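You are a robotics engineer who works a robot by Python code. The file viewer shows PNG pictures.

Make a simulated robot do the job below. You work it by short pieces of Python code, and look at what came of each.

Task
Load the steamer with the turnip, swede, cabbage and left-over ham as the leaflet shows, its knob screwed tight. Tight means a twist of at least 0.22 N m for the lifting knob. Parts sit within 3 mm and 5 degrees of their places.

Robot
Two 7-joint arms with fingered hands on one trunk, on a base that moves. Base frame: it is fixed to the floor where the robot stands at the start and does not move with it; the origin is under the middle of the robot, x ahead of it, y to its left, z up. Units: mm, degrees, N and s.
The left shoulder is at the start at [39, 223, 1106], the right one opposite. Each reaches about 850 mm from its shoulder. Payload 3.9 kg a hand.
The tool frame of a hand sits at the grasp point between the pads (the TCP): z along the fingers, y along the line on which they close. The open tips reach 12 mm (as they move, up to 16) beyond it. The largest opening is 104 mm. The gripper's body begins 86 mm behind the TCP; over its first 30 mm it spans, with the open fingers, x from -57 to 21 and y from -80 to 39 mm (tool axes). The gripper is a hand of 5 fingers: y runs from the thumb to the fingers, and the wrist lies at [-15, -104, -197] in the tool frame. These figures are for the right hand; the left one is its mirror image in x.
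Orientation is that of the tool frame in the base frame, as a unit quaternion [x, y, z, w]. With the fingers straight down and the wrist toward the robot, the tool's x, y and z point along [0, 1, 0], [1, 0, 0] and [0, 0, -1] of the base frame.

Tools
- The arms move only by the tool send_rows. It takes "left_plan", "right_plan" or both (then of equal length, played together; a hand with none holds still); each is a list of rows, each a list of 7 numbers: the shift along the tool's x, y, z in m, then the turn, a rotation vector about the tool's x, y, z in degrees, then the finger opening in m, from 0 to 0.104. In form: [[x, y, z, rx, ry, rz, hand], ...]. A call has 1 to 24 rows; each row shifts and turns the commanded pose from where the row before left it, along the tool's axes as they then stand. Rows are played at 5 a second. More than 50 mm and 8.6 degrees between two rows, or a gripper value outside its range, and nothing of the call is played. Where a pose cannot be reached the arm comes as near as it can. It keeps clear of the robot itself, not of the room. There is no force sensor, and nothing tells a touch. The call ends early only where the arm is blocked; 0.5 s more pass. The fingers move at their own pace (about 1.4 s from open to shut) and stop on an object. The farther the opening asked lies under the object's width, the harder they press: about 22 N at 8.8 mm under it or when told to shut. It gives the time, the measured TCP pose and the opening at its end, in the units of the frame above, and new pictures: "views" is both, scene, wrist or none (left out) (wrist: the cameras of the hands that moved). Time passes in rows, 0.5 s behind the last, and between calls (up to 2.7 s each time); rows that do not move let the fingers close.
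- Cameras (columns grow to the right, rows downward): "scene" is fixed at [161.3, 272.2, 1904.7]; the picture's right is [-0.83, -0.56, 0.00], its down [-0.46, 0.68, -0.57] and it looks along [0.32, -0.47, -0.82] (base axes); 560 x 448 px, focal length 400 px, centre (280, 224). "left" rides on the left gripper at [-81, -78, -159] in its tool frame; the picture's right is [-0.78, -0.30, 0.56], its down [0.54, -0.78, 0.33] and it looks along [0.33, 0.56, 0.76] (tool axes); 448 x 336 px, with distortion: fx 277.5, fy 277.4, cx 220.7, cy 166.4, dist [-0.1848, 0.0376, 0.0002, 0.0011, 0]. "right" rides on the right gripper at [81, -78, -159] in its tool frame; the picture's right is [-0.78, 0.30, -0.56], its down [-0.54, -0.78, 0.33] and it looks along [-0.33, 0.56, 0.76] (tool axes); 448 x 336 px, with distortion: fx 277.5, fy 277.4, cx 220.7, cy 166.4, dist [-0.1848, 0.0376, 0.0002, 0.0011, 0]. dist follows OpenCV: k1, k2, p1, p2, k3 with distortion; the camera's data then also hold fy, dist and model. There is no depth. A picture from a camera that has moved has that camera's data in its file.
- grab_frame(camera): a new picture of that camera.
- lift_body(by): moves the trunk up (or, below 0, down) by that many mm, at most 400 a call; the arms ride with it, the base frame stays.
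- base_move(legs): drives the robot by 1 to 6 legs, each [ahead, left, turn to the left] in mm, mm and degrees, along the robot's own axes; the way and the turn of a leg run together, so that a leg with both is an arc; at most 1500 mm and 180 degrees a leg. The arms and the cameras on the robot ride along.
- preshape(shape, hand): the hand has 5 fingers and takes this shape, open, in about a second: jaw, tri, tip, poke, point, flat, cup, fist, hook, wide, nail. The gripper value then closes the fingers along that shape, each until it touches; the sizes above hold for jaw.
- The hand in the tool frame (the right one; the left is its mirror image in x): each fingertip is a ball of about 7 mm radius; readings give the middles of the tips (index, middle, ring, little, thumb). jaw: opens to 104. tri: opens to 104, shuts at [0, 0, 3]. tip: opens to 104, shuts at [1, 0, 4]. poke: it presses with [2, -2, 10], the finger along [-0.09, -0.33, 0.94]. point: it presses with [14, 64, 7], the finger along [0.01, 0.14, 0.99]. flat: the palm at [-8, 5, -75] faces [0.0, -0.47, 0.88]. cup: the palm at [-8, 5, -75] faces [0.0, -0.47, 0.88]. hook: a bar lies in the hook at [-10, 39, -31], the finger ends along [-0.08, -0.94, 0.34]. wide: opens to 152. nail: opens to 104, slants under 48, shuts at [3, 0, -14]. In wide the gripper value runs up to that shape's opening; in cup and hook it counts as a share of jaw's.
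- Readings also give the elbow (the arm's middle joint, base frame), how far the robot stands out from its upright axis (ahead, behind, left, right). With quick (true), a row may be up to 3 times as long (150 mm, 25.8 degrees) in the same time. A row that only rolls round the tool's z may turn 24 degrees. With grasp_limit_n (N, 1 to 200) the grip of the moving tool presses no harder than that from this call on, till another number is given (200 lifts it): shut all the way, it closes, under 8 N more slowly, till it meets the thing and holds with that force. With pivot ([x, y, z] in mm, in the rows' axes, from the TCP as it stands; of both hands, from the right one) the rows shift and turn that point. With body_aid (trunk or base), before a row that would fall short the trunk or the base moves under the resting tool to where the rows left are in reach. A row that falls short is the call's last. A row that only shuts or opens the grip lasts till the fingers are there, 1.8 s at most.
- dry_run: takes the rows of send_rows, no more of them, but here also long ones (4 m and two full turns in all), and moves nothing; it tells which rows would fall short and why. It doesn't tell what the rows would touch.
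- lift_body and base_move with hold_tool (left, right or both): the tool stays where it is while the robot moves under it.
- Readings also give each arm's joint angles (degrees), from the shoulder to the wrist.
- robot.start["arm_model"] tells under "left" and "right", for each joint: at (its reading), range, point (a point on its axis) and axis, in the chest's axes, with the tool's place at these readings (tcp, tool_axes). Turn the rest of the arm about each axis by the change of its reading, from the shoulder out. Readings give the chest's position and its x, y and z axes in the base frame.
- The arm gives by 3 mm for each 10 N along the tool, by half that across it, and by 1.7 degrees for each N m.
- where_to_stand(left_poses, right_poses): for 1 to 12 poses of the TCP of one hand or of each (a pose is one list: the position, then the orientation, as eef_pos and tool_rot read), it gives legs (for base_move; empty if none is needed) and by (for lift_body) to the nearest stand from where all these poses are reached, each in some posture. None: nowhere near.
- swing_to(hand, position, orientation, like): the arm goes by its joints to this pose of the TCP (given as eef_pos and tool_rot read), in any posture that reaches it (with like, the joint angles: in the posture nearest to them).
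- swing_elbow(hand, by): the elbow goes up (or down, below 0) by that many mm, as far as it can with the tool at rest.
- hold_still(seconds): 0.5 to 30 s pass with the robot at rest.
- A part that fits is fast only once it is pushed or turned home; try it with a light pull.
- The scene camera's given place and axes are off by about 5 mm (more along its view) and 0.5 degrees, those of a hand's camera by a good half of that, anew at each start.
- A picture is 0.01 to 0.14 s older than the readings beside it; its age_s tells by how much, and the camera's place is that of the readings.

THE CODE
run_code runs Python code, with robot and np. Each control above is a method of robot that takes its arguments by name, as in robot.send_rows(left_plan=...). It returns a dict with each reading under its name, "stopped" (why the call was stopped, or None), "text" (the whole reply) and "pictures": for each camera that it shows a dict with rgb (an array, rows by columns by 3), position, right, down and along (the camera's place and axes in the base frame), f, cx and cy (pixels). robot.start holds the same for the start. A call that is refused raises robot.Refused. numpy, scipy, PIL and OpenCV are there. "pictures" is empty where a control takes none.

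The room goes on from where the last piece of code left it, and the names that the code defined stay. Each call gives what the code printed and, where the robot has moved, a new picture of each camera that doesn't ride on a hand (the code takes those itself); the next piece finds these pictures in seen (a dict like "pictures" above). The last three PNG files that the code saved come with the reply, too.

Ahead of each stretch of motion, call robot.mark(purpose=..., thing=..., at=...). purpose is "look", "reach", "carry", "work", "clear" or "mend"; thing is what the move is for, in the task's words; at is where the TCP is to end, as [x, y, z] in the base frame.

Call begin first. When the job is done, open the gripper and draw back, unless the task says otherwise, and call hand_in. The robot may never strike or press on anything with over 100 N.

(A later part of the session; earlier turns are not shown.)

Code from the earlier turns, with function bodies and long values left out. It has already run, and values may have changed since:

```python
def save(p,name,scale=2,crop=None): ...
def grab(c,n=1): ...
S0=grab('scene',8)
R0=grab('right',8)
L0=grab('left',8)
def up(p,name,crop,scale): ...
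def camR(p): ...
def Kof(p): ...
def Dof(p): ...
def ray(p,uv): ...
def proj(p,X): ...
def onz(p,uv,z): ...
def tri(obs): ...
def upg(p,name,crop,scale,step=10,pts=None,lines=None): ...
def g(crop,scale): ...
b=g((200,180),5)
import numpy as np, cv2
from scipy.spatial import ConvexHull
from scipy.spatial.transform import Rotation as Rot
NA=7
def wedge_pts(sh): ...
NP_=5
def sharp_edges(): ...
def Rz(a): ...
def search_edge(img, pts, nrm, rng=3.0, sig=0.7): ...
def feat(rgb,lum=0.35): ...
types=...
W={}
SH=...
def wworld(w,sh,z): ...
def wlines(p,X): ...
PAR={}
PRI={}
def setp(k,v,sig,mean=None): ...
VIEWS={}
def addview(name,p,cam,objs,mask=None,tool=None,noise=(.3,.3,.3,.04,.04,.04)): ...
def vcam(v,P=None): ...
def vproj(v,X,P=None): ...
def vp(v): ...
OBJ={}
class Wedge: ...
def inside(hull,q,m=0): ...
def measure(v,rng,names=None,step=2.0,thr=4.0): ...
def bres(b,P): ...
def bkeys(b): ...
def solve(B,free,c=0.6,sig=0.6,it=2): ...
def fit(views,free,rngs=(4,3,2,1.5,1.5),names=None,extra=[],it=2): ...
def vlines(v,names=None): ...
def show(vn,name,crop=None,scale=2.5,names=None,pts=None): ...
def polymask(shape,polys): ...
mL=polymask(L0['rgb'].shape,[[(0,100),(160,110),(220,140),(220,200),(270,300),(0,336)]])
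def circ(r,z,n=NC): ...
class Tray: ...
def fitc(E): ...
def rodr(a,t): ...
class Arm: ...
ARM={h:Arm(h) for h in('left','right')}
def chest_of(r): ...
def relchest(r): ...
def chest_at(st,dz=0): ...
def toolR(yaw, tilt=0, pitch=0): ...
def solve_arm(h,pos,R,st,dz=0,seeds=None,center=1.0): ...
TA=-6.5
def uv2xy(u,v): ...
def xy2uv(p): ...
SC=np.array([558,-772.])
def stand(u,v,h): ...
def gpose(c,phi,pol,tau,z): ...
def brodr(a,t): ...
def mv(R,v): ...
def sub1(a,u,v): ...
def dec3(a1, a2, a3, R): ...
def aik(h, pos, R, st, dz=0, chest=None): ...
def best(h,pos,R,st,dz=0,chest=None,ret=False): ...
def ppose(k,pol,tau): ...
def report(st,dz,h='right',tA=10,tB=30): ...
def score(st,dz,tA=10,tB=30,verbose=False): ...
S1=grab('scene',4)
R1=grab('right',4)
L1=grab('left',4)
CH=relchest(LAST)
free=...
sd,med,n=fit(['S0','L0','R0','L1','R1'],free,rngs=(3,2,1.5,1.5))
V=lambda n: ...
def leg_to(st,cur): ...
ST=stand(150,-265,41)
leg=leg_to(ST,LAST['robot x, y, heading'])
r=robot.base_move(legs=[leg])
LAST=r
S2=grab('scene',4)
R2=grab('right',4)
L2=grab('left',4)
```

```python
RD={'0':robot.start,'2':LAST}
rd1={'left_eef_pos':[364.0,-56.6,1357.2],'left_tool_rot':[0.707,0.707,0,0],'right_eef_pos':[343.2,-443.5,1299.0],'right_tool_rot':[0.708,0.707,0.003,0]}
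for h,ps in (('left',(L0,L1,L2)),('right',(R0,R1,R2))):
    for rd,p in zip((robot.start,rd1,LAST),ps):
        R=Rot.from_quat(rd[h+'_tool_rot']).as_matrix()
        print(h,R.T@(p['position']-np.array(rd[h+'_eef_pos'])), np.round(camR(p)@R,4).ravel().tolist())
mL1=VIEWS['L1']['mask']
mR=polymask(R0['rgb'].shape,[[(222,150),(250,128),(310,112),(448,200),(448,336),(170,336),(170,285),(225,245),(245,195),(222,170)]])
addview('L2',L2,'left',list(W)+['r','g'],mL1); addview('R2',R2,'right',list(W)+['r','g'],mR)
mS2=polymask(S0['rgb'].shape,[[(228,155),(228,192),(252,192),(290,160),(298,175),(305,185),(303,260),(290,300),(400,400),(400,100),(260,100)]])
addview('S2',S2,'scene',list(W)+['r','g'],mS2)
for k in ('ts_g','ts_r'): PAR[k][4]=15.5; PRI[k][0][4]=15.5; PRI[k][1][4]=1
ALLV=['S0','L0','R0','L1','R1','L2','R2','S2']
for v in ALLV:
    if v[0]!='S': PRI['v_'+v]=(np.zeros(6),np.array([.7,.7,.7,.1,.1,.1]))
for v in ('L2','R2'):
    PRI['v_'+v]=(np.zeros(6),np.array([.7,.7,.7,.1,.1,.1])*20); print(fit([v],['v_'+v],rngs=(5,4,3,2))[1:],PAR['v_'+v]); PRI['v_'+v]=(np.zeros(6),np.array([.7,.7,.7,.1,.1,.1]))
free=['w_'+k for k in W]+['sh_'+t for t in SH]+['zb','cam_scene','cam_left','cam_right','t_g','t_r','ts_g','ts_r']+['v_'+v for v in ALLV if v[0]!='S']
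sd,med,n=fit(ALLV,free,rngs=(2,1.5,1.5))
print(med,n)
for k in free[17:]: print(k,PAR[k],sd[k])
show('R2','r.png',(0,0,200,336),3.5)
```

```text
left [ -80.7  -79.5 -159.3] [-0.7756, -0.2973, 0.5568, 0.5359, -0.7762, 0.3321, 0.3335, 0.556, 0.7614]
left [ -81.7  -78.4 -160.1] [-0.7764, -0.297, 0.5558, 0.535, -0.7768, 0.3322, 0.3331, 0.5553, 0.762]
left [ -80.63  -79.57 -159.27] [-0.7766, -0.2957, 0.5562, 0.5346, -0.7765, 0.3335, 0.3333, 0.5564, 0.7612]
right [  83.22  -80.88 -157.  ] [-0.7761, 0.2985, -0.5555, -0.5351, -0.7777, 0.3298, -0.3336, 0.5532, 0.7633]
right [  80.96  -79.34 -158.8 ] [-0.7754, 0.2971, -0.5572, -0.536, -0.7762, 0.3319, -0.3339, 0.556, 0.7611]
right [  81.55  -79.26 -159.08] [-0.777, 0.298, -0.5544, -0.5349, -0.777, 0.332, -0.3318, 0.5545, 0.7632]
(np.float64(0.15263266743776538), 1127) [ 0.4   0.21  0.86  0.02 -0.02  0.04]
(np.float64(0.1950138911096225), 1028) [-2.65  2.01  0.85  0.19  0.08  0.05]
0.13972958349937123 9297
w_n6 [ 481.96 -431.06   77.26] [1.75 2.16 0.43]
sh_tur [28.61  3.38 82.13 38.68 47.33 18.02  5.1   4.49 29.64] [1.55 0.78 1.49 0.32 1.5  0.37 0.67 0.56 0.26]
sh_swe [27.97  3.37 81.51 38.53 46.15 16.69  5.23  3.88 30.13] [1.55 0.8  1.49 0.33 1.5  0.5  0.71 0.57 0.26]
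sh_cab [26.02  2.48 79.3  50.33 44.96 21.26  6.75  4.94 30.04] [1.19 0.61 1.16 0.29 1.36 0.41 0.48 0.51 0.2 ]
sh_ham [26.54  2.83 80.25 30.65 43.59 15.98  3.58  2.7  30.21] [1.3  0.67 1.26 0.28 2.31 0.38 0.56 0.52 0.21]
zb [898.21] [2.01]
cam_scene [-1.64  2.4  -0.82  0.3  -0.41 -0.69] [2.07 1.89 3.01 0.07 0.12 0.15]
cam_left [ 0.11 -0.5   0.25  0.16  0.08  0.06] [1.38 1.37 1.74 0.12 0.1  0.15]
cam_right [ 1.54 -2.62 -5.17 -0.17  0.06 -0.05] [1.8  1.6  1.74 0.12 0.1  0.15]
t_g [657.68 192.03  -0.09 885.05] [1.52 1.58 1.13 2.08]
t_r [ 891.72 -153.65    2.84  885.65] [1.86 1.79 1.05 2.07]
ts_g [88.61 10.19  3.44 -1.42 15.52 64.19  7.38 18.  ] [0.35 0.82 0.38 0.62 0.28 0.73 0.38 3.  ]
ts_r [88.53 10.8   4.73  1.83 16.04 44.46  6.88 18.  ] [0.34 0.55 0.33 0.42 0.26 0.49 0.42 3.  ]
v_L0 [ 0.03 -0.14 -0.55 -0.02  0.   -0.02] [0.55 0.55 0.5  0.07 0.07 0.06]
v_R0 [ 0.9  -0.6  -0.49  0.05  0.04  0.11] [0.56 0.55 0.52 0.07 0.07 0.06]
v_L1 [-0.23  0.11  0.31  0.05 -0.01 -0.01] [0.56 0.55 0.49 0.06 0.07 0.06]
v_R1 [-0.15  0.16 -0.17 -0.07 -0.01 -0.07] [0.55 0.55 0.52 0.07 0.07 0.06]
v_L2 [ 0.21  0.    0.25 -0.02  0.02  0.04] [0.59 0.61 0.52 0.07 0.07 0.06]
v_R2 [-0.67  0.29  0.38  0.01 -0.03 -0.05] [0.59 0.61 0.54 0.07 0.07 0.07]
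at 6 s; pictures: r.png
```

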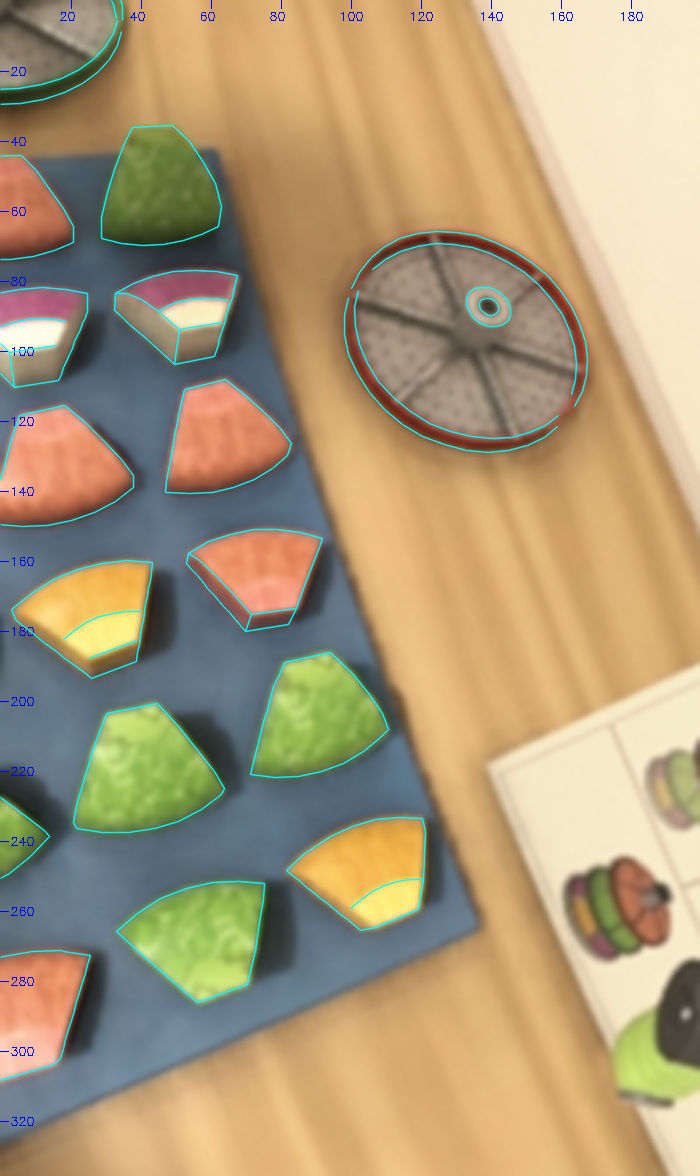

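```python
src6=r'''
MNT_p=np.array([81.3,-78.8,-159.0]); _u,_,_vt=np.linalg.svd(np.array([[-0.7762,0.2972,-0.5558],[-0.5352,-0.7768,0.3319],[-0.3332,0.5555,0.7618]])); MNT_R=_u@_vt
def tool_from_cam(p):
    R=camR(p).T@MNT_R; return np.array(p['position'])-R@MNT_p,R
def rdpose(r,h='right'): return np.array(r[h+'_eef_pos'],float),Rot.from_quat(r[h+'_tool_rot']).as_matrix()
def ang(Ra,Rb): return np.degrees(np.linalg.norm(Rot.from_matrix(Ra.T@Rb).as_rotvec()))
def ytp(R,near=0):
    y=R[:,1]; e=Rot.from_matrix(R@np.array([[0,1,0],[1,0,0],[0,0,-1.]]).T).as_euler('ZXY',degrees=True)
    return np.array([(e[0]-near+180)%360-180+near,-e[1],e[2]])
def ss(t): t=np.clip(t,0,1); return t*t*(3-2*t)
def caps(a,b,r,n): return [(*(np.array(a)+(np.array(b)-np.array(a))*t),r0) for t,r0 in zip(np.linspace(0,1,n),np.linspace(*(r if hasattr(r,'__len__') else (r,r)),n))]
def hand_spheres(o):
    y=o/2+7; S=[]
    S+=caps((0,-y,4),(0,-y-8-(52-o/2)*.2,-30),(7,10),5)+caps((0,-y-8-(52-o/2)*.2,-30),(0,-48,-95),(11,20),6)
    S+=caps((0,y,4),(3,y+8+(52-o/2)*.15,-35),(7,9),5)+caps((3,y+8+(52-o/2)*.15,-35),(10,28,-80),(9,12),5)
    for x,z in ((-9,0),(-27,-6),(-44,-12)):
        S+=caps((x,-5,-47+z),(x,14,-34+z),9,3)+caps((x,14,-34+z),(x,36,-48+z),10,3)+caps((x,36,-48+z),(x,26,-85),11,3)
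    for x in (-42,-17,8): S+=caps((x,22,-88),(x*.8-3,-45,-135),(16,19),5)
    S+=caps((-15,-50,-140),(-15,-80,-172),36,3)+[(-15,-104,-197,55),(86,-86,-170,27)]+caps((70,-86,-170),(20,-86,-175),14,3)
    return np.array(S,float)
LEAF=np.array([[757,-425,886],[710,-837,886],[862,-856,1143.]])
TOPZ=[915]; STEMTOP=[1072]; ONBOARD=set(types)
def dists(C,skip=()):
    # signed distances of points to the obstacles
    D={}; rr=np.linalg.norm(C[:,:2]-SC,axis=1)
    cyl=lambda r,z:np.where((rr<r)&(C[:,2]<z),np.maximum(rr-r,C[:,2]-z),np.hypot(np.maximum(rr-r,0),np.maximum(C[:,2]-z,0)))
    D['stem']=cyl(6.5,STEMTOP[0]); D['hub']=cyl(17,HUBZ[0]); D['tier']=cyl(89,TOPZ[0])
    e1=LEAF[0]-LEAF[1]; L1=np.linalg.norm(e1); e1=e1/L1; e2=LEAF[2]-LEAF[1]; e2=e2-e1*(e2@e1); L2=np.linalg.norm(e2); e2/=L2
    d=C-LEAF[1]; D['leaf']=np.linalg.norm(d-np.clip(d@e1,0,L1)[:,None]*e1-np.clip(d@e2,0,L2)[:,None]*e2,axis=1)
    D['wall']=(C@Rz(-TA).T)[:,1]+952; D['table']=np.where((C@Rz(-TA).T)[:,0]>380,C[:,2]-887,999)
    for k in ONBOARD:
        if k in skip: continue
        eq=HULL[k]; D[k]=(C@eq[:,:3].T+eq[:,3]).max(1)
    for k,(c,r,z) in EXTRA.items():
        if k in skip: continue
        r2=np.linalg.norm(C[:,:2]-c,axis=1); D[k]=np.hypot(np.maximum(r2-r,0),np.maximum(C[:,2]-z,0))
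    return {k:v for k,v in D.items() if k not in skip}
HUBZ=[952]; EXTRA={'knob':(np.array([696,-942.]),20,930)}
HULL={}
def upd_hulls():
    for k in ONBOARD: HULL[k]=ConvexHull(OBJ[k].pts(PAR)).equations
def clearance(path,o=60,load=None,skip=(),lim=25):
    S=hand_spheres(o); out={}
    for i,(p,R) in enumerate(path):
        for tag,C,r in (('hand',S[:,:3]@R.T+p,S[:,3]),)+((('load',load@R.T+p,0),) if load is not None else ()):
            for k,d in dists(C,skip).items():
                m=(d-r).min()
                if m<lim and m<out.get((tag,k),(1e9,))[0]: out[tag,k]=(round(float(m),1),i)
    return out
def dense(p0,e0,p1,e1,up0=0,up1=0,rot=(0.0,1.0),via=None,n=200):
    # Bezier from p0 to p1 with vertical ends; e=(yaw,tilt,pitch)
    p0=np.array(p0,float);p1=np.array(p1,float); z=np.array([0,0,1.])
    C=[p0]+([p0+z*up0*.6,p0+z*up0] if up0 else [])+([np.array(v,float) for v in via] if via is not None else [])+([p1+z*up1,p1+z*up1*.6] if up1 else [])+[p1]
    from scipy.special import comb
    t=np.linspace(0,1,n)[:,None]; m=len(C)-1; Pp=sum(comb(m,i)*t**i*(1-t)**(m-i)*C[i] for i in range(m+1))
    f=ss((t-rot[0])/(rot[1]-rot[0])); E=np.array(e0)*(1-f)+np.array(e1)*f
    return [(p,toolR(*e)) for p,e in zip(Pp,E)]
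def resample(D,v=46,w=8.3,a0=0.3,a1=0.25,acc=0.35):
    # row poses along a dense path; eased at both ends (a0,a1: share of the full speed there)
    ds=np.array([max(np.linalg.norm(b[0]-a[0])/v,ang(a[1],b[1])/w,1e-9) for a,b in zip(D,D[1:])]); S=np.r_[0,np.cumsum(ds)]; L=S[-1]
    sp=np.minimum(1,np.minimum(np.sqrt(a0**2*.25+2*acc*(S[:-1]+ds/2)),np.sqrt(a1**2*.25+2*acc*.7*(L-S[:-1]-ds/2))))
    T=np.r_[0,np.cumsum(ds/sp)]; n=max(1,int(np.ceil(T[-1]))); out=[]
    for t in np.linspace(0,T[-1],n+1)[1:]:
        x=np.interp(t,T,np.arange(len(D))); i=min(int(x),len(D)-2); f=x-i
        out.append((D[i][0]*(1-f)+D[i+1][0]*f, D[i][1]@Rot.from_rotvec(f*Rot.from_matrix(D[i][1].T@D[i+1][1]).as_rotvec()).as_matrix()))
    return out
def torows(start,poses,op):
    rows=[]; p,R=start; op=np.broadcast_to(op,(len(poses),))
    for (q,Rq),o in zip(poses,op):
        rows.append([float(x) for x in np.r_[R.T@(q-p)/1000,np.degrees(Rot.from_matrix(R.T@Rq).as_rotvec()),o/1000]]); p,R=q,Rq
    return rows
def track(path,q0,step=14,h='right'):
    # best continuous posture sequence (max of the least margin) by my own model
    A=ARM[h]; Qp=np.array([q0],float); val=np.array([99.]); hist=[]
    for i,(p,R) in enumerate(path):
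        Q,E,Wd,D=aik(h,p,R,None,chest=chest_of(LAST))
        if not len(Q): return -1,i,None
        m=np.minimum(Q-A.rg[:,0],A.rg[:,1]-Q).min(1); d=np.abs(Q[:,None]-Qp[None]).max(2)
        c=np.where(d<step+(8 if i==0 else 0),val[None],-9); j=(c-d*.01).argmax(1); val=np.minimum(m,c[np.arange(len(Q)),j]); Qp=Q; hist.append((Q,j,E,m))
        if val.max()<0: return -1,i,None
    k=(val+hist[-1][3]*.05).argmax(); seq=[]
    for Q,j,E,m in hist[::-1]: seq.append(Q[k]); k=j[k]
    return round(val.max(),1),len(path),np.array(seq[::-1])
def com_of(sh):
    X=wedge_pts(sh); H=ConvexHull(X); c=X.mean(0); V=0; M=0
    for s_ in H.simplices:
        v=abs(np.linalg.det(X[s_]-c))/6; V+=v; M=M+v*(X[s_].sum(0)+c)/4
    return M/V,V/1000
def ztop(sh,r):
    X=wedge_pts(sh)[NA:NP_*NA:NA]; return np.interp(r,np.hypot(X[:,0],X[:,1])[::-1],X[::-1,2])
def pinch_geom(sh,depth,dx=0):
    c,V=com_of(sh); x=c[0]+dx; h=np.radians(sh[8]); y=x*np.tan(h)-sh[1]/np.cos(h); z=ztop(sh,np.hypot(x,y))-depth
    b=np.array([x-7*np.sin(h),y+7*np.cos(h),z]); return b,2*b[1]-14
'''
open('mot.py','w').write(src6); exec(src6); upd_hulls()
for t in SH: print(t,com_of(PAR['sh_'+t]),pinch_geom(PAR['sh_'+t],5))
print(ytp(toolR(50,20,10)))
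pa,Ra=rdpose(LAST); pb,Rb=tool_from_cam(R2); print(pa,pb,ytp(Ra),ytp(Rb))
def grasp_pose(k,pol,tau,depth,tipz=6.0,dx=0,near=0):
    b,o=pinch_geom(PAR['sh_'+types[k]],depth,dx); Rw,t=OBJ[k].pose(PAR); phi=PAR['w_'+k][2]
    e=np.array([phi+90,-tau,0] if pol=='A' else [phi-90,tau,0],float); e[0]=(e[0]-near+180)%360-180+near; R=toolR(*e)
    c=Rw@[b[0]-52,0,b[2]]+t; return c-R@[0.3,0,tipz],e,o
gp,ge,go=grasp_pose('f6','B',24,8); print(gp,ge,go)
D=dense(pa,ytp(Ra),gp+[0,0,55],ge,up1=60); path=resample(D); print(len(path),clearance(path+[(gp,toolR(*ge))],68))
print(track(path,LAST['right_joint angles']))
```

```text
tur (array([55.86,  0.  , 16.78]), np.float64(86.53939963361832)) (array([52.4 , 33.99, 29.26]), np.float64(53.980941160067616))
swe (array([55.  , -0.  , 16.41]), np.float64(84.65176744982456)) (array([51.49, 34.08, 27.95]), np.float64(54.16677733738118))
cab (array([52.85,  0.  , 21.42]), np.float64(108.44102780220413)) (array([49.35, 33.76, 37.96]), np.float64(53.51166150069862))
ham (array([54.15, -0.  , 13.28]), np.float64(69.37154193686608)) (array([50.63, 34.3 , 21.55]), np.float64(54.608718614607966))
[50. 20. 10.]
[ 661.1 -460.9 1298. ] [ 660.28 -460.82 1297.85] [34.31 -0.26 -0.25] [34.32 -0.35 -0.18]
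[ 664.89 -451.82  928.76] [-7.18 24.    0.  ] 54.16677733738118
12 {('hand', 'm6'): (2.9, 12), ('hand', 'f6'): (5.2, 12)}
(-1, 7, None)
at 6 s; pictures: none, as the robot has not moved
```

```python
CMD={'right':((pa+pb)/2,toolR(34.2,0,0)),'left':(rdpose(LAST,'left')[0],toolR(34.2))}
def resample_n(D,n):
    s=np.r_[0,np.cumsum([max(np.linalg.norm(b[0]-a[0])/46,ang(a[1],b[1])/8.3,1e-9) for a,b in zip(D,D[1:])])]
    t=np.linspace(0,1,n+1)[1:]; f=0.5*t+0.5*ss(t)
    return [D[int(round(np.interp(x*s[-1],s,np.arange(len(D)))))] for x in f]
D=dense(CMD['right'][0],[34.2,0,0],gp+[0,0,55],ge,up1=50,n=600); path=resample(D)
print(track(path,LAST['right_joint angles'],step=25))
st=LAST['robot x, y, heading']
lp=Rz(st[2])@[380,300,1200]+[st[0],st[1],0]; print(lp)
path=resample_n(D,13)
lpath=resample_n(dense(CMD['left'][0],[34.2,0,0],lp,[34.2,0,10],n=600),13)
rr=torows(CMD['right'],path,np.linspace(95,65,13)); lr=torows(CMD['left'],lpath,103.6)
print(np.abs(np.linalg.norm(np.array(lr)[:,:3],axis=1)).max(),np.abs(np.linalg.norm(np.array(rr)[:,:3],axis=1)).max())
r=robot.dry_run(left_plan=lr,right_plan=rr); print(r['text']); print(r.keys())
print(track(lpath,LAST['left_joint angles'],step=25,h='left'))
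```

```text
(np.float64(12.5), 12, array([[ 29.88, 108.08,   2.02, 108.24, 105.37, -79.35,  18.36],
       [ 33.07, 114.08,  -9.69, 111.86, 107.88, -69.07,  17.61],
       [ 32.14, 119.44, -18.86, 116.85, 107.1 , -57.45,  19.19],
       [ 29.83, 120.64, -24.36, 121.75,  99.31, -50.06,  26.42],
       [ 16.96, 129.2 , -26.3 , 126.2 ,  89.94, -35.32,  40.49],
       [  8.61, 126.22, -23.65, 129.87,  68.65, -39.6 ,  63.7 ],
       [ -3.54, 124.38, -16.45, 131.51,  56.46, -48.53,  80.76],
       [-15.82, 119.85,  -5.33, 131.13,  52.71, -61.75,  88.  ],
       [-29.63, 116.51,   8.08, 129.3 ,  52.06, -73.4 ,  91.65],
       [-37.45, 122.01,  11.78, 127.08,  54.45, -75.14,  98.36],
       [-41.58, 126.88,  12.32, 125.14,  56.99, -74.79, 103.08],
       [-45.  , 126.73,  14.57, 124.05,  56.77, -76.27, 104.11]]))
[ 269.78  174.4  1200.  ]
0.03721203216346134 0.03676353884189329
every row is in reach
left fingertips at the last pose, as now bent (base frame): [[317.0, 203.0, 1187.0], [308.0, 217.0, 1186.0], [300.0, 232.0, 1189.0], [292.0, 245.0, 1209.0], [218.0, 143.0, 1208.0]]
right fingertips at the last pose, as now bent (base frame): [[721.0, -456.0, 984.0], [661.0, -437.0, 1033.0], [657.0, -448.0, 1046.0], [655.0, -455.0, 1057.0], [604.0, -441.0, 984.0]]
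dict_keys(['stopped', 'text', 'every row is in reach', 'left fingertips at the last pose, as now bent (base frame)', 'right fingertips at the last pose, as now bent (base frame)', 'pictures'])
(np.float64(23.9), 13, array([[ 142.75,   11.82,  -93.16,   93.4 ,  -74.73,   89.1 ,  -99.  ],
       [ 142.23,   15.78,  -93.8 ,   97.74,  -75.29,   88.37,  -98.78],
       [ 141.56,   20.54,  -94.66,  102.38,  -75.88,   87.62,  -99.08],
       [ 140.77,   25.82,  -95.72,  106.8 ,  -76.48,   86.95, -100.11],
       [ 139.88,   31.51,  -96.98,  110.78,  -77.12,   86.43, -101.99],
       [ 138.92,   37.53,  -98.43,  114.13,  -77.84,   86.08, -104.79],
       [ 137.95,   43.52,  -99.99,  116.69,  -78.69,   85.92, -108.33],
       [ 136.99,   49.47, -101.63,  118.49,  -79.75,   85.91, -112.51],
       [ 128.89,   55.65,  -94.47,  119.55,  -83.25,   90.4 , -116.36],
       [ 127.  ,   60.74,  -94.61,  120.02,  -84.61,   90.48, -120.94],
       [ 124.94,   65.21,  -94.31,  120.07,  -86.04,   90.46, -125.3 ],
       [ 122.84,   68.79,  -93.57,  119.87,  -87.38,   90.33, -129.04],
       [ 120.86,   71.44,  -92.56,  119.59,  -88.47,   90.13, -131.94]]))
at 6 s; pictures: scene
```

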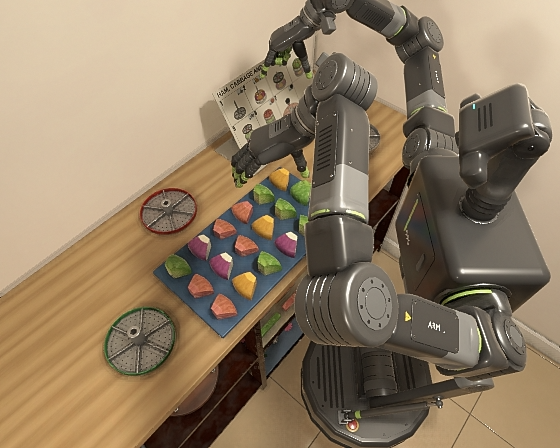

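```python
LOG=[]
def brief(r):
    p,R=rdpose(r); d=R.T@(p-CMD['right'][0])
    print('t',r['time'],'stop',r['stopped'],'pos',p,'ytp',ytp(R,CE[0]),'err',p-CMD['right'][0],'op',r['right_opening'],'tips',r['right_fingertips'][0],r['right_fingertips'][4],'\n   q',r['right_joint angles'],'elb',r['right_elbow'],'chest',r['chest position'])
CE=np.array(ge)
def play(poses,op,**kw):
    global LAST,CE
    op=np.broadcast_to(op,(len(poses),))
    nch=int(np.ceil(len(poses)/24)); cuts=np.linspace(0,len(poses),nch+1).round().astype(int)
    for a_,b_ in zip(cuts,cuts[1:]):
        r=robot.send_rows(right_plan=torows(CMD['right'],poses[a_:b_],op[a_:b_]),**kw); LAST=r
        CMD['right']=poses[b_-1]
        for p_ in poses[a_:b_]: CE=ytp(p_[1],CE[0])
        LOG.append((CMD['right'],r))
        if r['stopped'] or 'short' in r['text']: print(r['text']); break
    brief(r); return r
def mark(purpose,thing,at): robot.mark(purpose=purpose,thing=thing,at=[float(round(x,1)) for x in at])
mark('reach','swede',gp)
r=robot.send_rows(left_plan=lr,right_plan=rr); LAST=r; CMD['right']=path[-1]; CMD['left']=lpath[-1]; brief(r); print(r['text'])
R3=grab('right',4); print(tool_from_cam(R3)[0],CMD['right'][0]); save(R3,'r.png',2.5)
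```

```text
t 9.6 stop None pos [ 665.7 -448.5  985.2] ytp [-6.71 23.8  -0.01] err [0.81 3.32 1.44] op 64.5 tips [-0.4, 38.8, 3.7] [-0.4, -39.9, 2.9] 
   q [22.7, 61.6, -25.5, 123.8, 23.4, -115.2, 60.3] elb [486.4, -649.9, 1107.7] chest [101.9, -302.8, 1250.3]
time: 9.6
left_eef_pos: [267.0, 174.9, 1199.7]
left_tool_rot: [0.467, 0.88, -0.076, -0.042]
left_opening: 103.6
left_shape: jaw
left_fingertips: [[-6.1, 58.2, 3.2], [10.7, 59.6, 4.3], [27.8, 58.9, -0.4], [42.2, 57.2, -18.9], [-0.2, -58.6, 1.6]]
left_joint angles: [113.7, 71.7, -84.2, 119.9, -89.6, 92.8, -132.2]
left_elbow: [-70.5, 217.7, 1300.1]
right_eef_pos: [665.7, -448.5, 985.2]
right_tool_rot: [0.731, 0.65, -0.154, 0.137]
right_opening: 64.5
right_shape: tip
right_fingertips: [[-0.4, 38.8, 3.7], [-9.0, -4.0, -46.2], [-24.9, -7.6, -54.8], [-37.5, -8.2, -61.2], [-0.4, -39.9, 2.9]]
right_joint angles: [22.7, 61.6, -25.5, 123.8, 23.4, -115.2, 60.3]
right_elbow: [486.4, -649.9, 1107.7]
left joints allow a turn about the tool's z of: [30.0, -130.0]
right joints allow a turn about the tool's z of: [0.0, -240.0]
trunk travel left (down, up): [-364.0, 27.0]
robot x, y, heading: [122.5, -286.8, 34.0]
stands out: [458.0, 323.0, 596.0, 587.0]
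chest position: [101.9, -302.8, 1250.3]
chest axes: [[0.8259, 0.5639, -0.0036], [-0.5639, 0.8259, 0.0], [0.003, 0.002, 1.0]]
[ 665.77 -447.04  985.58] [ 664.89 -451.82  983.76]
at 10 s; pictures: scene, r.png
```

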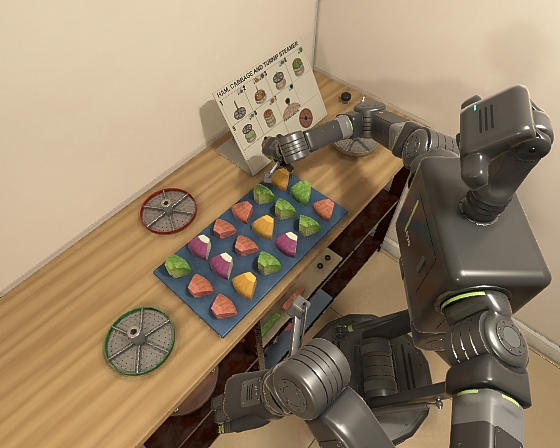

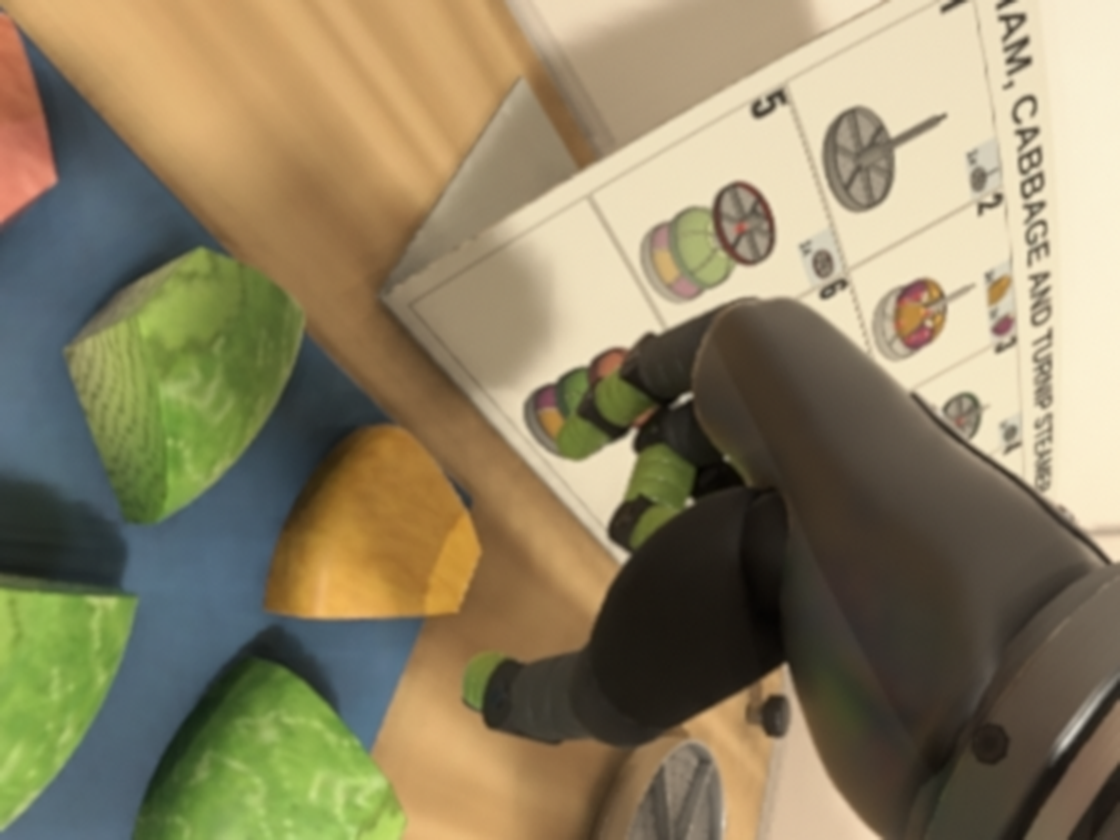

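```python
def handmask(o):
    # static hand outline of the right camera plus the two moving fingers
    m=np.zeros((336,448),np.uint8)
    cv2.fillPoly(m,[np.array([(270,150),(278,126),(298,116),(318,118),(368,155),(448,222),(448,336),(316,336),(310,280),(296,275),(255,300),(232,292),(232,252),(243,225),(241,205),(252,172)],np.int32)],1)
    pc={'position':MNT_p,'right':MNT_R[0],'down':MNT_R[1],'along':MNT_R[2],'f':277.5,'fy':277.4,'cx':220.7,'cy':166.4,'dist':R0['dist']}
    d=PAR['cam_right']; pc['position']=MNT_p+MNT_R.T@d[:3]
    S=hand_spheres(o)[:21]; uv=proj(pc,S[:,:3]); dist=np.linalg.norm(S[:,:3]-pc['position'],axis=1); rr=S[:,3]/dist*277+3.5
    for i in range(len(S)):
        cv2.circle(m,tuple(uv[i].round().astype(int)),int(rr[i]),1,-1)
        if i not in (10,20): cv2.line(m,tuple(uv[i].round().astype(int)),tuple(uv[i+1].round().astype(int)),1,int(2*min(rr[i],rr[i+1])))
    return m>0
NZ=(.7,.7,.7,.1,.1,.1)
v=addview('R3',R3,'right',list(W),handmask(64.5),noise=NZ)
PRI['v_R3']=(np.zeros(6),np.array(NZ)*10); print(fit(['R3'],['v_R3'],rngs=(8,6,4,3,2))[1:],PAR['v_R3']); PRI['v_R3']=(np.zeros(6),np.array(NZ))
ALLV.append('R3'); free.append('v_R3')
sd,med,n=fit(ALLV,free,rngs=(2,1.5))
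for k in ['w_f6']+free[18:26]+['v_R3']: print(k,PAR[k],sd[k])
p=dict(R3); p['rgb']=(R3['rgb']*np.where(v['mask'],.6,1)[...,None]).astype(np.uint8)
upg(p,'r.png',(0,0,448,336),2.5,step=20,lines=vlines(v),pts=vproj(v,np.array(LAST['right_fingertips'])@rdpose(LAST)[1].T+rdpose(LAST)[0]))
def simdiff(path,start,q,Wj=np.ones(7),k0=0,qref=None,h='right',sub=2,chest=None):
    A=ARM[h]; cp,cR=chest or chest_of(LAST); q=np.array(q,float); out=[]; prev=start
    for p,R in path:
        for f in np.arange(1,sub+1)/sub:
            pp=prev[0]*(1-f)+p*f; RR=prev[1]@Rot.from_rotvec(f*Rot.from_matrix(prev[1].T@R).as_rotvec()).as_matrix()
            for it in range(3):
                t,Rc,Pp,Ax=A.fk(q); e=np.r_[cR.T@(pp-cp)-t,200*Rot.from_matrix(cR.T@RR@Rc.T).as_rotvec()]
                J=np.vstack([np.cross(Ax,t-Pp).T,200*Ax.T]); Wv=Wj.copy()
                for _ in range(2):
                    Jw=J*Wv; Ji=Wv[:,None]*Jw.T@np.linalg.inv(Jw@Jw.T+np.eye(6)*20); dq=np.degrees(Ji@e)
                    if k0 and it==0: dq+=(np.eye(7)-Ji@J)@(k0*(qref-q))
                    blk=(q+dq>A.rg[:,1])|(q+dq<A.rg[:,0])
                    if not blk.any(): break
                    Wv[blk]=1e-3
                q=np.clip(q+dq,A.rg[:,0],A.rg[:,1])
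        out.append(q.copy()); prev=(p,R)
    return np.array(out)
q2=[22.5,103.0,15.8,106.6,102.2,-86.9,19.7]; st0=((pa+pb)/2,toolR(34.2))
print('seen',LAST['right_joint angles'])
print(simdiff(path,st0,q2)[-1])
for k0 in (.02,.05,.1,.3): print(k0,simdiff(path,st0,q2,k0=k0,qref=ARM['right'].rg.mean(1))[-1],simdiff(path,st0,q2,k0=k0,qref=ARM['right'].q0)[-1])
ql=[127.5,7.5,-73.5,90.4,-89.5,106.4,-96.9]; sl=(np.array([460.3,-128.4,1357.9]),toolR(34.2))
print('seen',LAST['left_joint angles']); print(simdiff(lpath,sl,ql,h='left')[-1])
for k0 in (.02,.05,.1,.3): print(k0,simdiff(lpath,sl,ql,k0=k0,qref=ARM['left'].rg.mean(1),h='left')[-1],simdiff(lpath,sl,ql,k0=k0,qref=ARM['left'].q0,h='left')[-1])
```

```text
(np.float64(0.3783249218673037), 508) [-0.86 -1.02  1.31 -0.76  0.3  -0.55]
w_f6 [ 666.62 -452.52   83.49] [1.4  1.62 0.25]
sh_tur [28.66  3.41 82.21 38.87 47.39 18.2   5.07  4.43 29.65] [1.55 0.78 1.48 0.3  1.5  0.37 0.67 0.56 0.26]
sh_swe [27.9   3.56 81.6  39.4  46.18 16.8   5.74  3.82 30.3 ] [1.27 0.65 1.21 0.22 1.23 0.47 0.53 0.39 0.22]
sh_cab [26.57  2.53 79.84 50.83 45.07 22.11  6.23  4.8  29.74] [0.91 0.46 0.87 0.22 1.01 0.28 0.33 0.35 0.15]
sh_ham [26.55  2.84 80.28 30.85 43.53 16.25  3.55  2.68 30.19] [1.3  0.67 1.25 0.26 2.28 0.38 0.56 0.52 0.21]
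zb [896.99] [1.56]
cam_scene [-0.07  1.93 -0.99  0.26 -0.55 -0.87] [1.93 1.88 2.34 0.07 0.1  0.11]
cam_left [ 0.68 -1.06  0.79  0.05 -0.   -0.1 ] [1.27 1.33 1.41 0.1  0.09 0.12]
cam_right [ 1.69 -2.91 -3.6  -0.07  0.04 -0.22] [1.43 1.29 1.17 0.1  0.08 0.11]
v_R3 [-0.1   0.57  0.19 -0.11  0.02 -0.03] [0.58 0.57 0.64 0.08 0.08 0.07]
seen [22.7, 61.6, -25.5, 123.8, 23.4, -115.2, 60.3]
[  20.97   61.6   -23.99  123.68   22.95 -114.79   59.91]
0.02 [  26.01   65.85  -31.5   123.68   27.32 -112.6    64.99] [  22.05   62.69  -25.69  123.68   24.07 -114.27   61.21]
0.05 [  23.24   63.76  -27.5   123.68   25.18 -113.74   62.49] [  21.32   61.97  -24.55  123.68   23.33 -114.62   60.35]
0.1 [  24.11   64.48  -28.79  123.68   25.91 -113.36   63.34] [  24.47   64.75  -29.31  123.68   26.19 -113.22   63.67]
0.3 [  97.28   76.93 -115.11  138.86   50.18 -108.93   91.67] [  31.19   68.71  -38.47  123.67   30.33 -110.79   68.53]
seen [113.7, 71.7, -84.2, 119.9, -89.6, 92.8, -132.2]
[ 105.     70.24  -74.05  119.67  -91.4    95.94 -131.38]
0.02 [ 101.79   69.89  -70.26  119.67  -92.03   97.18 -131.41] [ 106.51   70.38  -75.82  119.67  -91.12   95.37 -131.36]
0.05 [  96.5    69.11  -63.95  119.67  -93.13   99.34 -131.51] [ 108.09   70.51  -77.67  119.67  -90.83   94.79 -131.35]
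0.1 [  90.89   67.95  -57.17  119.67  -94.42  101.86 -131.68] [ 109.67   70.61  -79.52  119.67  -90.54   94.21 -131.35]
0.3 [  86.22   66.65  -51.38  119.67  -95.67  104.24 -131.9 ] [ 111.97   70.73  -82.2   119.67  -90.12   93.38 -131.34]
at 10 s; pictures: r.png
```

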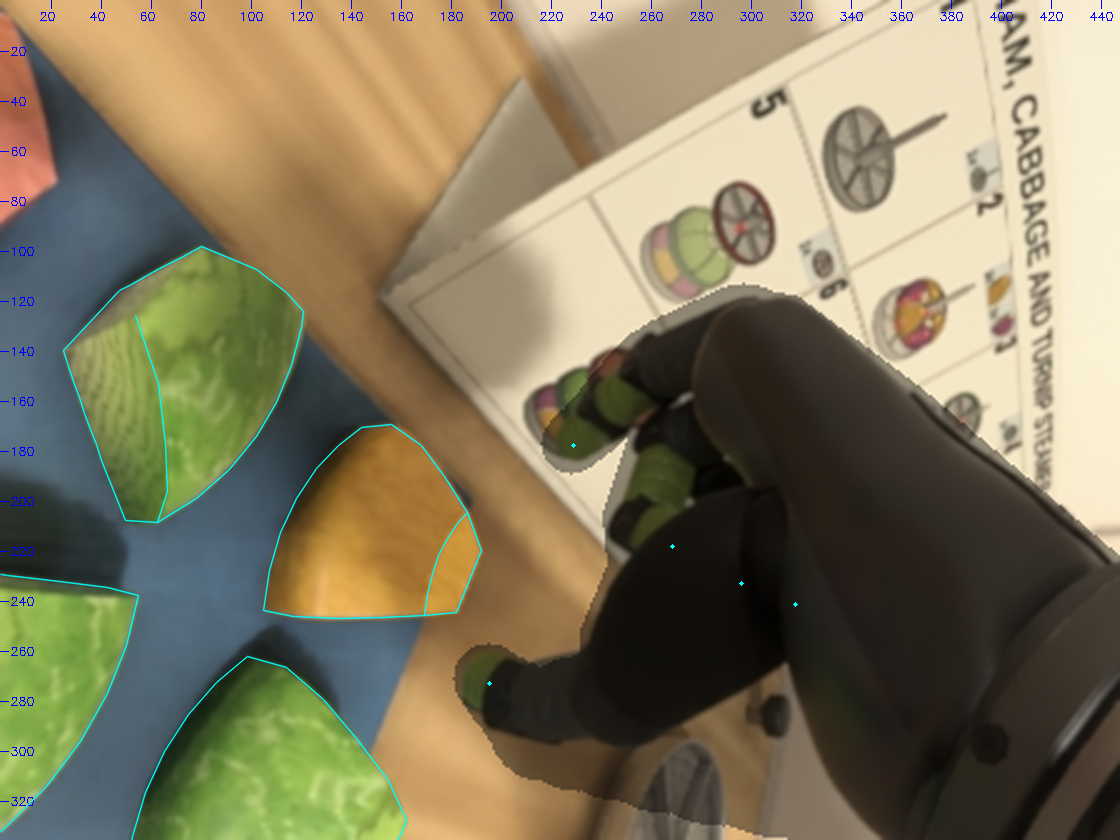

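```python
src7=r'''
def armcheck(qs,lim=60,h='right'):
    cp,cR=chest_of(LAST); out={}; A=ARM[h]
    for i,q in enumerate(qs):
        Pp=A.fk(q)[2]@cR.T+cp; S=np.array(caps(Pp[1],Pp[3],58,6)+[(*Pp[3],68)]+caps(Pp[3],Pp[5],48,8))
        for k,d in dists(S[:,:3],skip=list(types)).items():
            m=(d-S[:,3]).min()
            if m<lim and m<out.get(k,(1e9,))[0]: out[k]=(round(float(m)),i)
    return out
def elbow(q): cp,cR=chest_of(LAST); return ARM['right'].fk(q)[2][3]@cR.T+cp
def simrep(path,start,q,o=60,load=None,skip=(),v=True):
    qs=simdiff(path,start,q,k0=0.02,qref=ARM['right'].q0); A=ARM['right']; cp,cR=chest_of(LAST)
    m=np.minimum(qs-A.rg[:,0],A.rg[:,1]-qs); err=max(np.linalg.norm(cR@A.fk(q_)[0]+cp-p[0])+3*ang(cR@A.fk(q_)[1],p[1]) for q_,p in zip(qs,path))
    i,j=np.unravel_index(m.argmin(),m.shape)
    if v: print(' rows',len(path),'err %.1f'%err,'margin %.0f (J%d,row %d) end %.0f'%(m.min(),j+1,i,m[-1].min()),'maxdq %.0f'%np.abs(np.diff(np.vstack([q,qs]),axis=0)).max(),'q',qs[-1].round(),'elbow',elbow(qs[-1]).round(),'arm',armcheck(qs),clearance(path,o,load,skip,lim=15))
    return qs
def postures(pose,qnear,n=8):
    Q,E,_,D=aik('right',*pose,None,chest=chest_of(LAST)); A=ARM['right']; m=np.minimum(Q-A.rg[:,0],A.rg[:,1]-Q).min(1)
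    for i in range(0,len(Q),max(1,len(Q)//n)): print(Q[i].round(),E[i].round(),round(m[i]))
def place_pose(phi,pol,tau,sh,depth,zf,tipz=3.5,near=0,dx=0):
    b,o=pinch_geom(sh,depth,dx); e=np.array([phi+90,-tau,0] if pol=='A' else [phi-90,tau,0],float); e[0]=(e[0]-near+180)%360-180+near; R=toolR(*e)
    return np.r_[SC,zf]+Rz(phi)@[b[0],0,b[2]]-R@[0,0,tipz],e
def inhand(k,pose): return (OBJ[k].pts(PAR)-pose[0])@pose[1]
'''
open('sim.py','w').write(src7); exec(src7); upd_hulls()
gp,ge,go=grasp_pose('f6','B',24,8,tipz=3.5); G=(gp,toolR(*ge)); print(gp,ge)
q=LAST['right_joint angles']; postures(CMD['right'],q,12)
pp,pe=place_pose(127,'B',24,PAR['sh_swe'],8,903)
down=resample(dense(CMD['right'][0],CE,gp,ge)); qs=simrep(down,CMD['right'],q,65)
load=inhand('f6',G)
car=resample(dense(gp,ge,pp+[0,0,45],pe,up0=90,up1=50,rot=(0.15,0.9))); qs2=simrep(car,G,qs[-1],54,load,skip=['f6'])
postures((pp,toolR(*pe)),q,12)
```

```text
[ 666.7  -451.86  925.79] [-6.51 24.    0.  ]
[  15.   15.   12.  124.  -26. -113.    4.] [ 390. -480.  951.] 2
[  20.   -1.   22.  124.  -40. -103.  -12.] [ 364. -391.  948.] 12
[ 28. -16.  34. 124. -49. -90. -25.] [ 346. -305.  977.] 7
[ 119.   69. -140.  124.   49.  -91.   93.] [ 528. -644. 1300.] 7
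[  65.   75.  -78.  124.   39. -103.   80.] [ 512. -667. 1212.] 12
[  24.   65.  -29.  124.   26. -113.   63.] [ 487. -660. 1122.] 2
[ 23.  -9.  27. 124. 135.  97. 161.] [ 354. -347.  959.] 11
[118. -22. 140. 124. 161.  13.  55.] [ 426. -213. 1383.] 1
[  81.   76.  -97.  124. -138.  100.  -97.] [ 517. -664. 1234.] 15
[  30.   68.  -37.  124. -150.  111. -112.] [ 494. -665. 1144.] 4
[-43. 134.   7. 124.  59. -68. 109.] [ 532. -557. 1408.] 13
[-51. 118.  24. 124.  53. -83.  98.] [ 532. -621. 1340.] 15
[ -42.  139.    4.  124. -120.   64.  -69.] [ 530. -538. 1421.] 8
[ -47.  122.   19.  124. -125.   80.  -79.] [ 533. -607. 1359.] 19
 rows 4 err 0.0 margin 2 (J6,row 0) end 8 maxdq 3 q [  16.   60.  -28.  120.   18. -107.   63.] elbow [ 468. -658. 1091.] arm {} {('hand', 'm6'): (3.2, 3), ('hand', 'f6'): (4.2, 2)}
 rows 11 err 0.0 margin 2 (J2,row 9) end 3 maxdq 37 q [  57.  144. -110.  126.  -15.   -1.   71.] elbow [ 196. -756. 1384.] arm {} {('hand', 'm6'): (9.1, 0), ('load', 'm6'): (11.7, 0), ('load', 'hub'): (13.7, 10)}
[-38.  11.  79. 122.  64. -77. -61.] [ 143. -638.  999.] 22
[   0.    9.   97.  122.   42. -110.  -86.] [ 298. -525.  931.] 5
[139.  55. 102. 122. -66. -71. 159.] [ 512. -629. 1378.] 13
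[-47.  12.  75. 122.  67. -68. -57.] [ 122. -664. 1031.] 19
[  -8.    9.   93.  122. -132.  103.  101.] [ 257. -547.  934.] 12
[ 96.  45. 117. 122. 128.  99.  -5.] [ 578. -540. 1264.] 16
[154.  56.  95. 122. 112.  63. -25.] [ 480. -656. 1399.] 16
[-61. 128. -70. 122. -61. -83. 165.] [ 550. -589. 1336.] 5
[   5.  124. -100.  122.  -73.  -46.  148.] [ 404. -704. 1419.] 22
[  60.  138. -118.  122.  -53.   -7.  106.] [ 222. -770. 1359.] 9
[-33. 124. -81. 122. 113.  67. -23.] [ 496. -642. 1389.] 22
[  32.  129. -111.  122.  106.   28.  -41.] [ 321. -743. 1410.] 18
[  79.  146. -119.  122. -113.   13.  157.] [ 157. -772. 1293.] 1
at 10 s; pictures: none, as the robot has not moved
```

```python
def vtool(v):
    # tool pose that the (refined) view implies
    d=PAR['v_'+v['name']]; R=Rot.from_rotvec(np.radians(d[3:])).as_matrix().T@v['R']; o=v['pos']+v['R'].T@d[:3]
    Rt=R.T@MNT_R; return o-Rt@MNT_p,Rt
def anchor(pose):
    global CE
    CMD['right']=pose; CE=ytp(pose[1],CE[0])
NV=[3]
def snap(objs,n=3):
    NV[0]+=1; nm='R%d'%NV[0]; p=grab('right',n); v=addview(nm,p,'right',objs,handmask(LAST['right_opening']),noise=NZ); v['rd']=LAST; return v
def locate(v,rngs=(6,4,3,2,1.5),loose=6,names=None):
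    k='v_'+v['name']; PRI[k]=(np.zeros(6),np.array(NZ)*loose); o=fit([v['name']],[k],rngs=rngs,names=names); PRI[k]=(np.zeros(6),np.array(NZ)); return o
anchor(vtool(VIEWS['R3'])); print(CMD['right'][0],CE)
down=resample(dense(CMD['right'][0],CE,gp,ge)); r=play(down,65)
v=snap(list(W)); print(locate(v)[1:],PAR['v_'+v['name']]); print('tool by view',vtool(v)[0]-gp,ytp(vtool(v)[1])-ge,'by cam',tool_from_cam(v['p'])[0]-gp)
show(v['name'],'r.png',(60,110,320,336),4)
```

```text
[ 665.05 -447.59  985.41] [-6.91 23.94  0.09]
t 10.8 stop None pos [ 666.6 -451.8  925.5] ytp [-6.85 23.81  0.13] err [-0.1   0.06 -0.29] op 64.5 tips [-0.4, 38.8, 3.7] [-0.4, -39.9, 2.9] 
   q [16.6, 61.0, -29.3, 119.9, 18.5, -107.0, 64.7] elb [471.9, -657.5, 1098.4] chest [101.9, -302.9, 1250.7]
(np.float64(0.30527144212472657), 580) [-2.55 -0.92 -0.15 -0.7   0.64 -0.29]
tool by view [-1.71  0.49  0.92] [-0.77  0.7   0.14] by cam [-0.15  0.72  0.91]
at 11 s; pictures: scene, r.png
```

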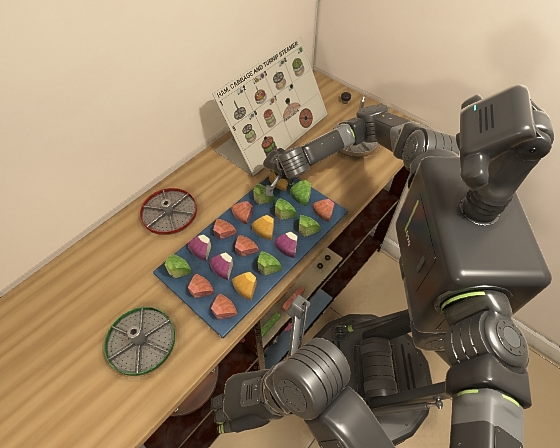

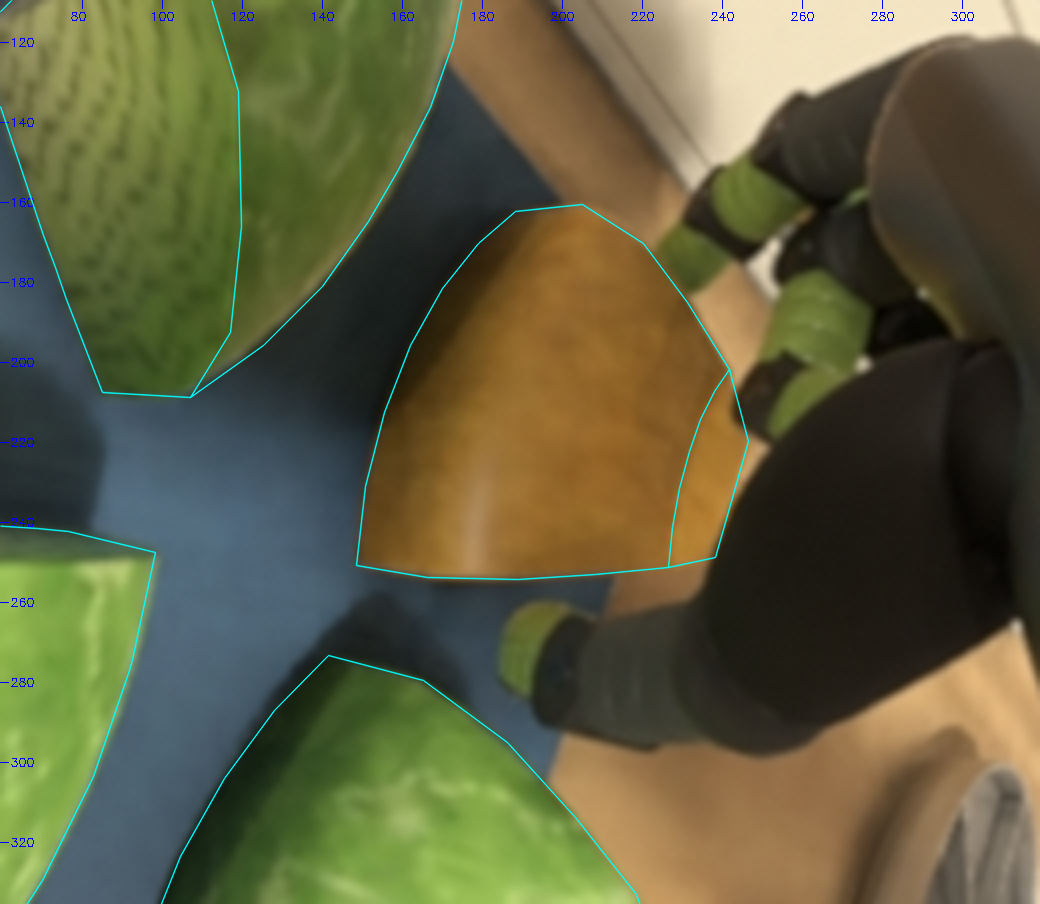

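```python
ALLV.append(v['name']); free.append('v_'+v['name'])
sd,med,n=fit(ALLV,free,rngs=(2,1.5))
for k in ['w_f6']+free[18:26]+['v_R3','v_R4']: print(k,PAR[k],sd[k])
class Held(Wedge):
    # pose relative to the tool frame that the view implies: base pose (R0,t0) and a small change
    def __init__(s,name,typ,R0,t0): s.name=name; s.typ=typ; s.keys=['w_'+name,'sh_'+typ]; s.R0=R0; s.t0=t0
    def rel(s,P):
        w=P['w_'+s.name]; dR=Rot.from_rotvec(np.radians(w[3:])).as_matrix(); c=np.array([3,0,25.])
        R=s.R0@dR; return R,s.t0+s.R0@(c+w[:3])-R@c
    def pose(s,P,v=None):
        d=P['v_'+v['name']]; Rc=Rot.from_rotvec(np.radians(d[3:])).as_matrix().T@v['R']; o=v['pos']+v['R'].T@d[:3]; Rt=Rc.T@MNT_R; pt=o-Rt@MNT_p
        R,t=s.rel(P); return Rt@R,pt+Rt@t
def make_held(k,tool):
    Rw,t=OBJ[k].pose(PAR); n='H'+k; OBJ[n]=Held(n,types[k],tool[1].T@Rw,tool[1].T@(t-tool[0])); setp('w_'+n,np.zeros(6),[3,3,3,6,6,6]); return n
Hn=make_held('f6',vtool(v))
mark('reach','swede',gp)
r=play([CMD['right']],0,grasp_limit_n=8)
ONBOARD.discard('f6')
v=snap([k for k in ONBOARD]+[Hn]); locate(v,names=list(ONBOARD)); sd,med,n=fit([v['name']],['w_'+Hn],names=[Hn]); print(PAR['w_'+Hn],sd,med,n)
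show(v['name'],'r.png',(60,110,320,336),4)
```

```text
w_f6 [ 666.98 -452.39   83.54] [1.33 1.4  0.21]
sh_tur [28.71  3.46 82.26 38.95 47.44 18.25  5.06  4.38 29.66] [1.55 0.78 1.48 0.3  1.5  0.36 0.67 0.55 0.26]
sh_swe [28.    3.66 81.65 39.67 46.24 17.26  5.72  3.8  30.34] [1.06 0.54 1.01 0.18 1.03 0.41 0.48 0.33 0.19]
sh_cab [25.73  2.21 79.14 51.1  44.7  21.88  7.04  4.73 29.8 ] [0.71 0.34 0.68 0.18 0.76 0.22 0.17 0.22 0.12]
sh_ham [26.57  2.86 80.3  30.93 43.54 16.38  3.55  2.68 30.18] [1.31 0.67 1.25 0.26 2.29 0.38 0.56 0.52 0.22]
zb [896.8] [1.5]
cam_scene [ 0.18  1.43 -1.25  0.24 -0.58 -0.86] [1.91 1.88 2.25 0.07 0.1  0.1 ]
cam_left [ 0.67 -1.08  1.01  0.07 -0.02 -0.11] [1.26 1.32 1.37 0.09 0.08 0.11]
cam_right [ 0.97 -3.07 -3.72 -0.1   0.16 -0.24] [1.38 1.24 1.08 0.09 0.07 0.1 ]
v_R3 [ 0.45  0.55  0.28 -0.02 -0.07 -0.01] [0.46 0.47 0.47 0.08 0.07 0.07]
v_R4 [-0.87  0.48 -0.09 -0.19  0.23 -0.07] [0.47 0.46 0.5  0.07 0.07 0.06]
t 12.3 stop None pos [ 666.5 -452.   925.8] ytp [-6.71 23.8  -0.01] err [-0.2  -0.14  0.01] op 32.9 tips [1.0, 18.3, 3.6] [-0.7, -19.9, 2.4] 
   q [16.6, 61.0, -29.3, 119.9, 18.6, -107.0, 64.7] elb [471.9, -657.5, 1098.4] chest [101.9, -302.9, 1250.7]
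[ 0.14 -2.57 -2.65 -3.33  5.76 10.27] {'w_Hf6': array([1.34, 0.69, 1.13, 2.57, 2.93, 1.75])} 0.3880308228739944 60
at 12 s; pictures: scene, r.png
```

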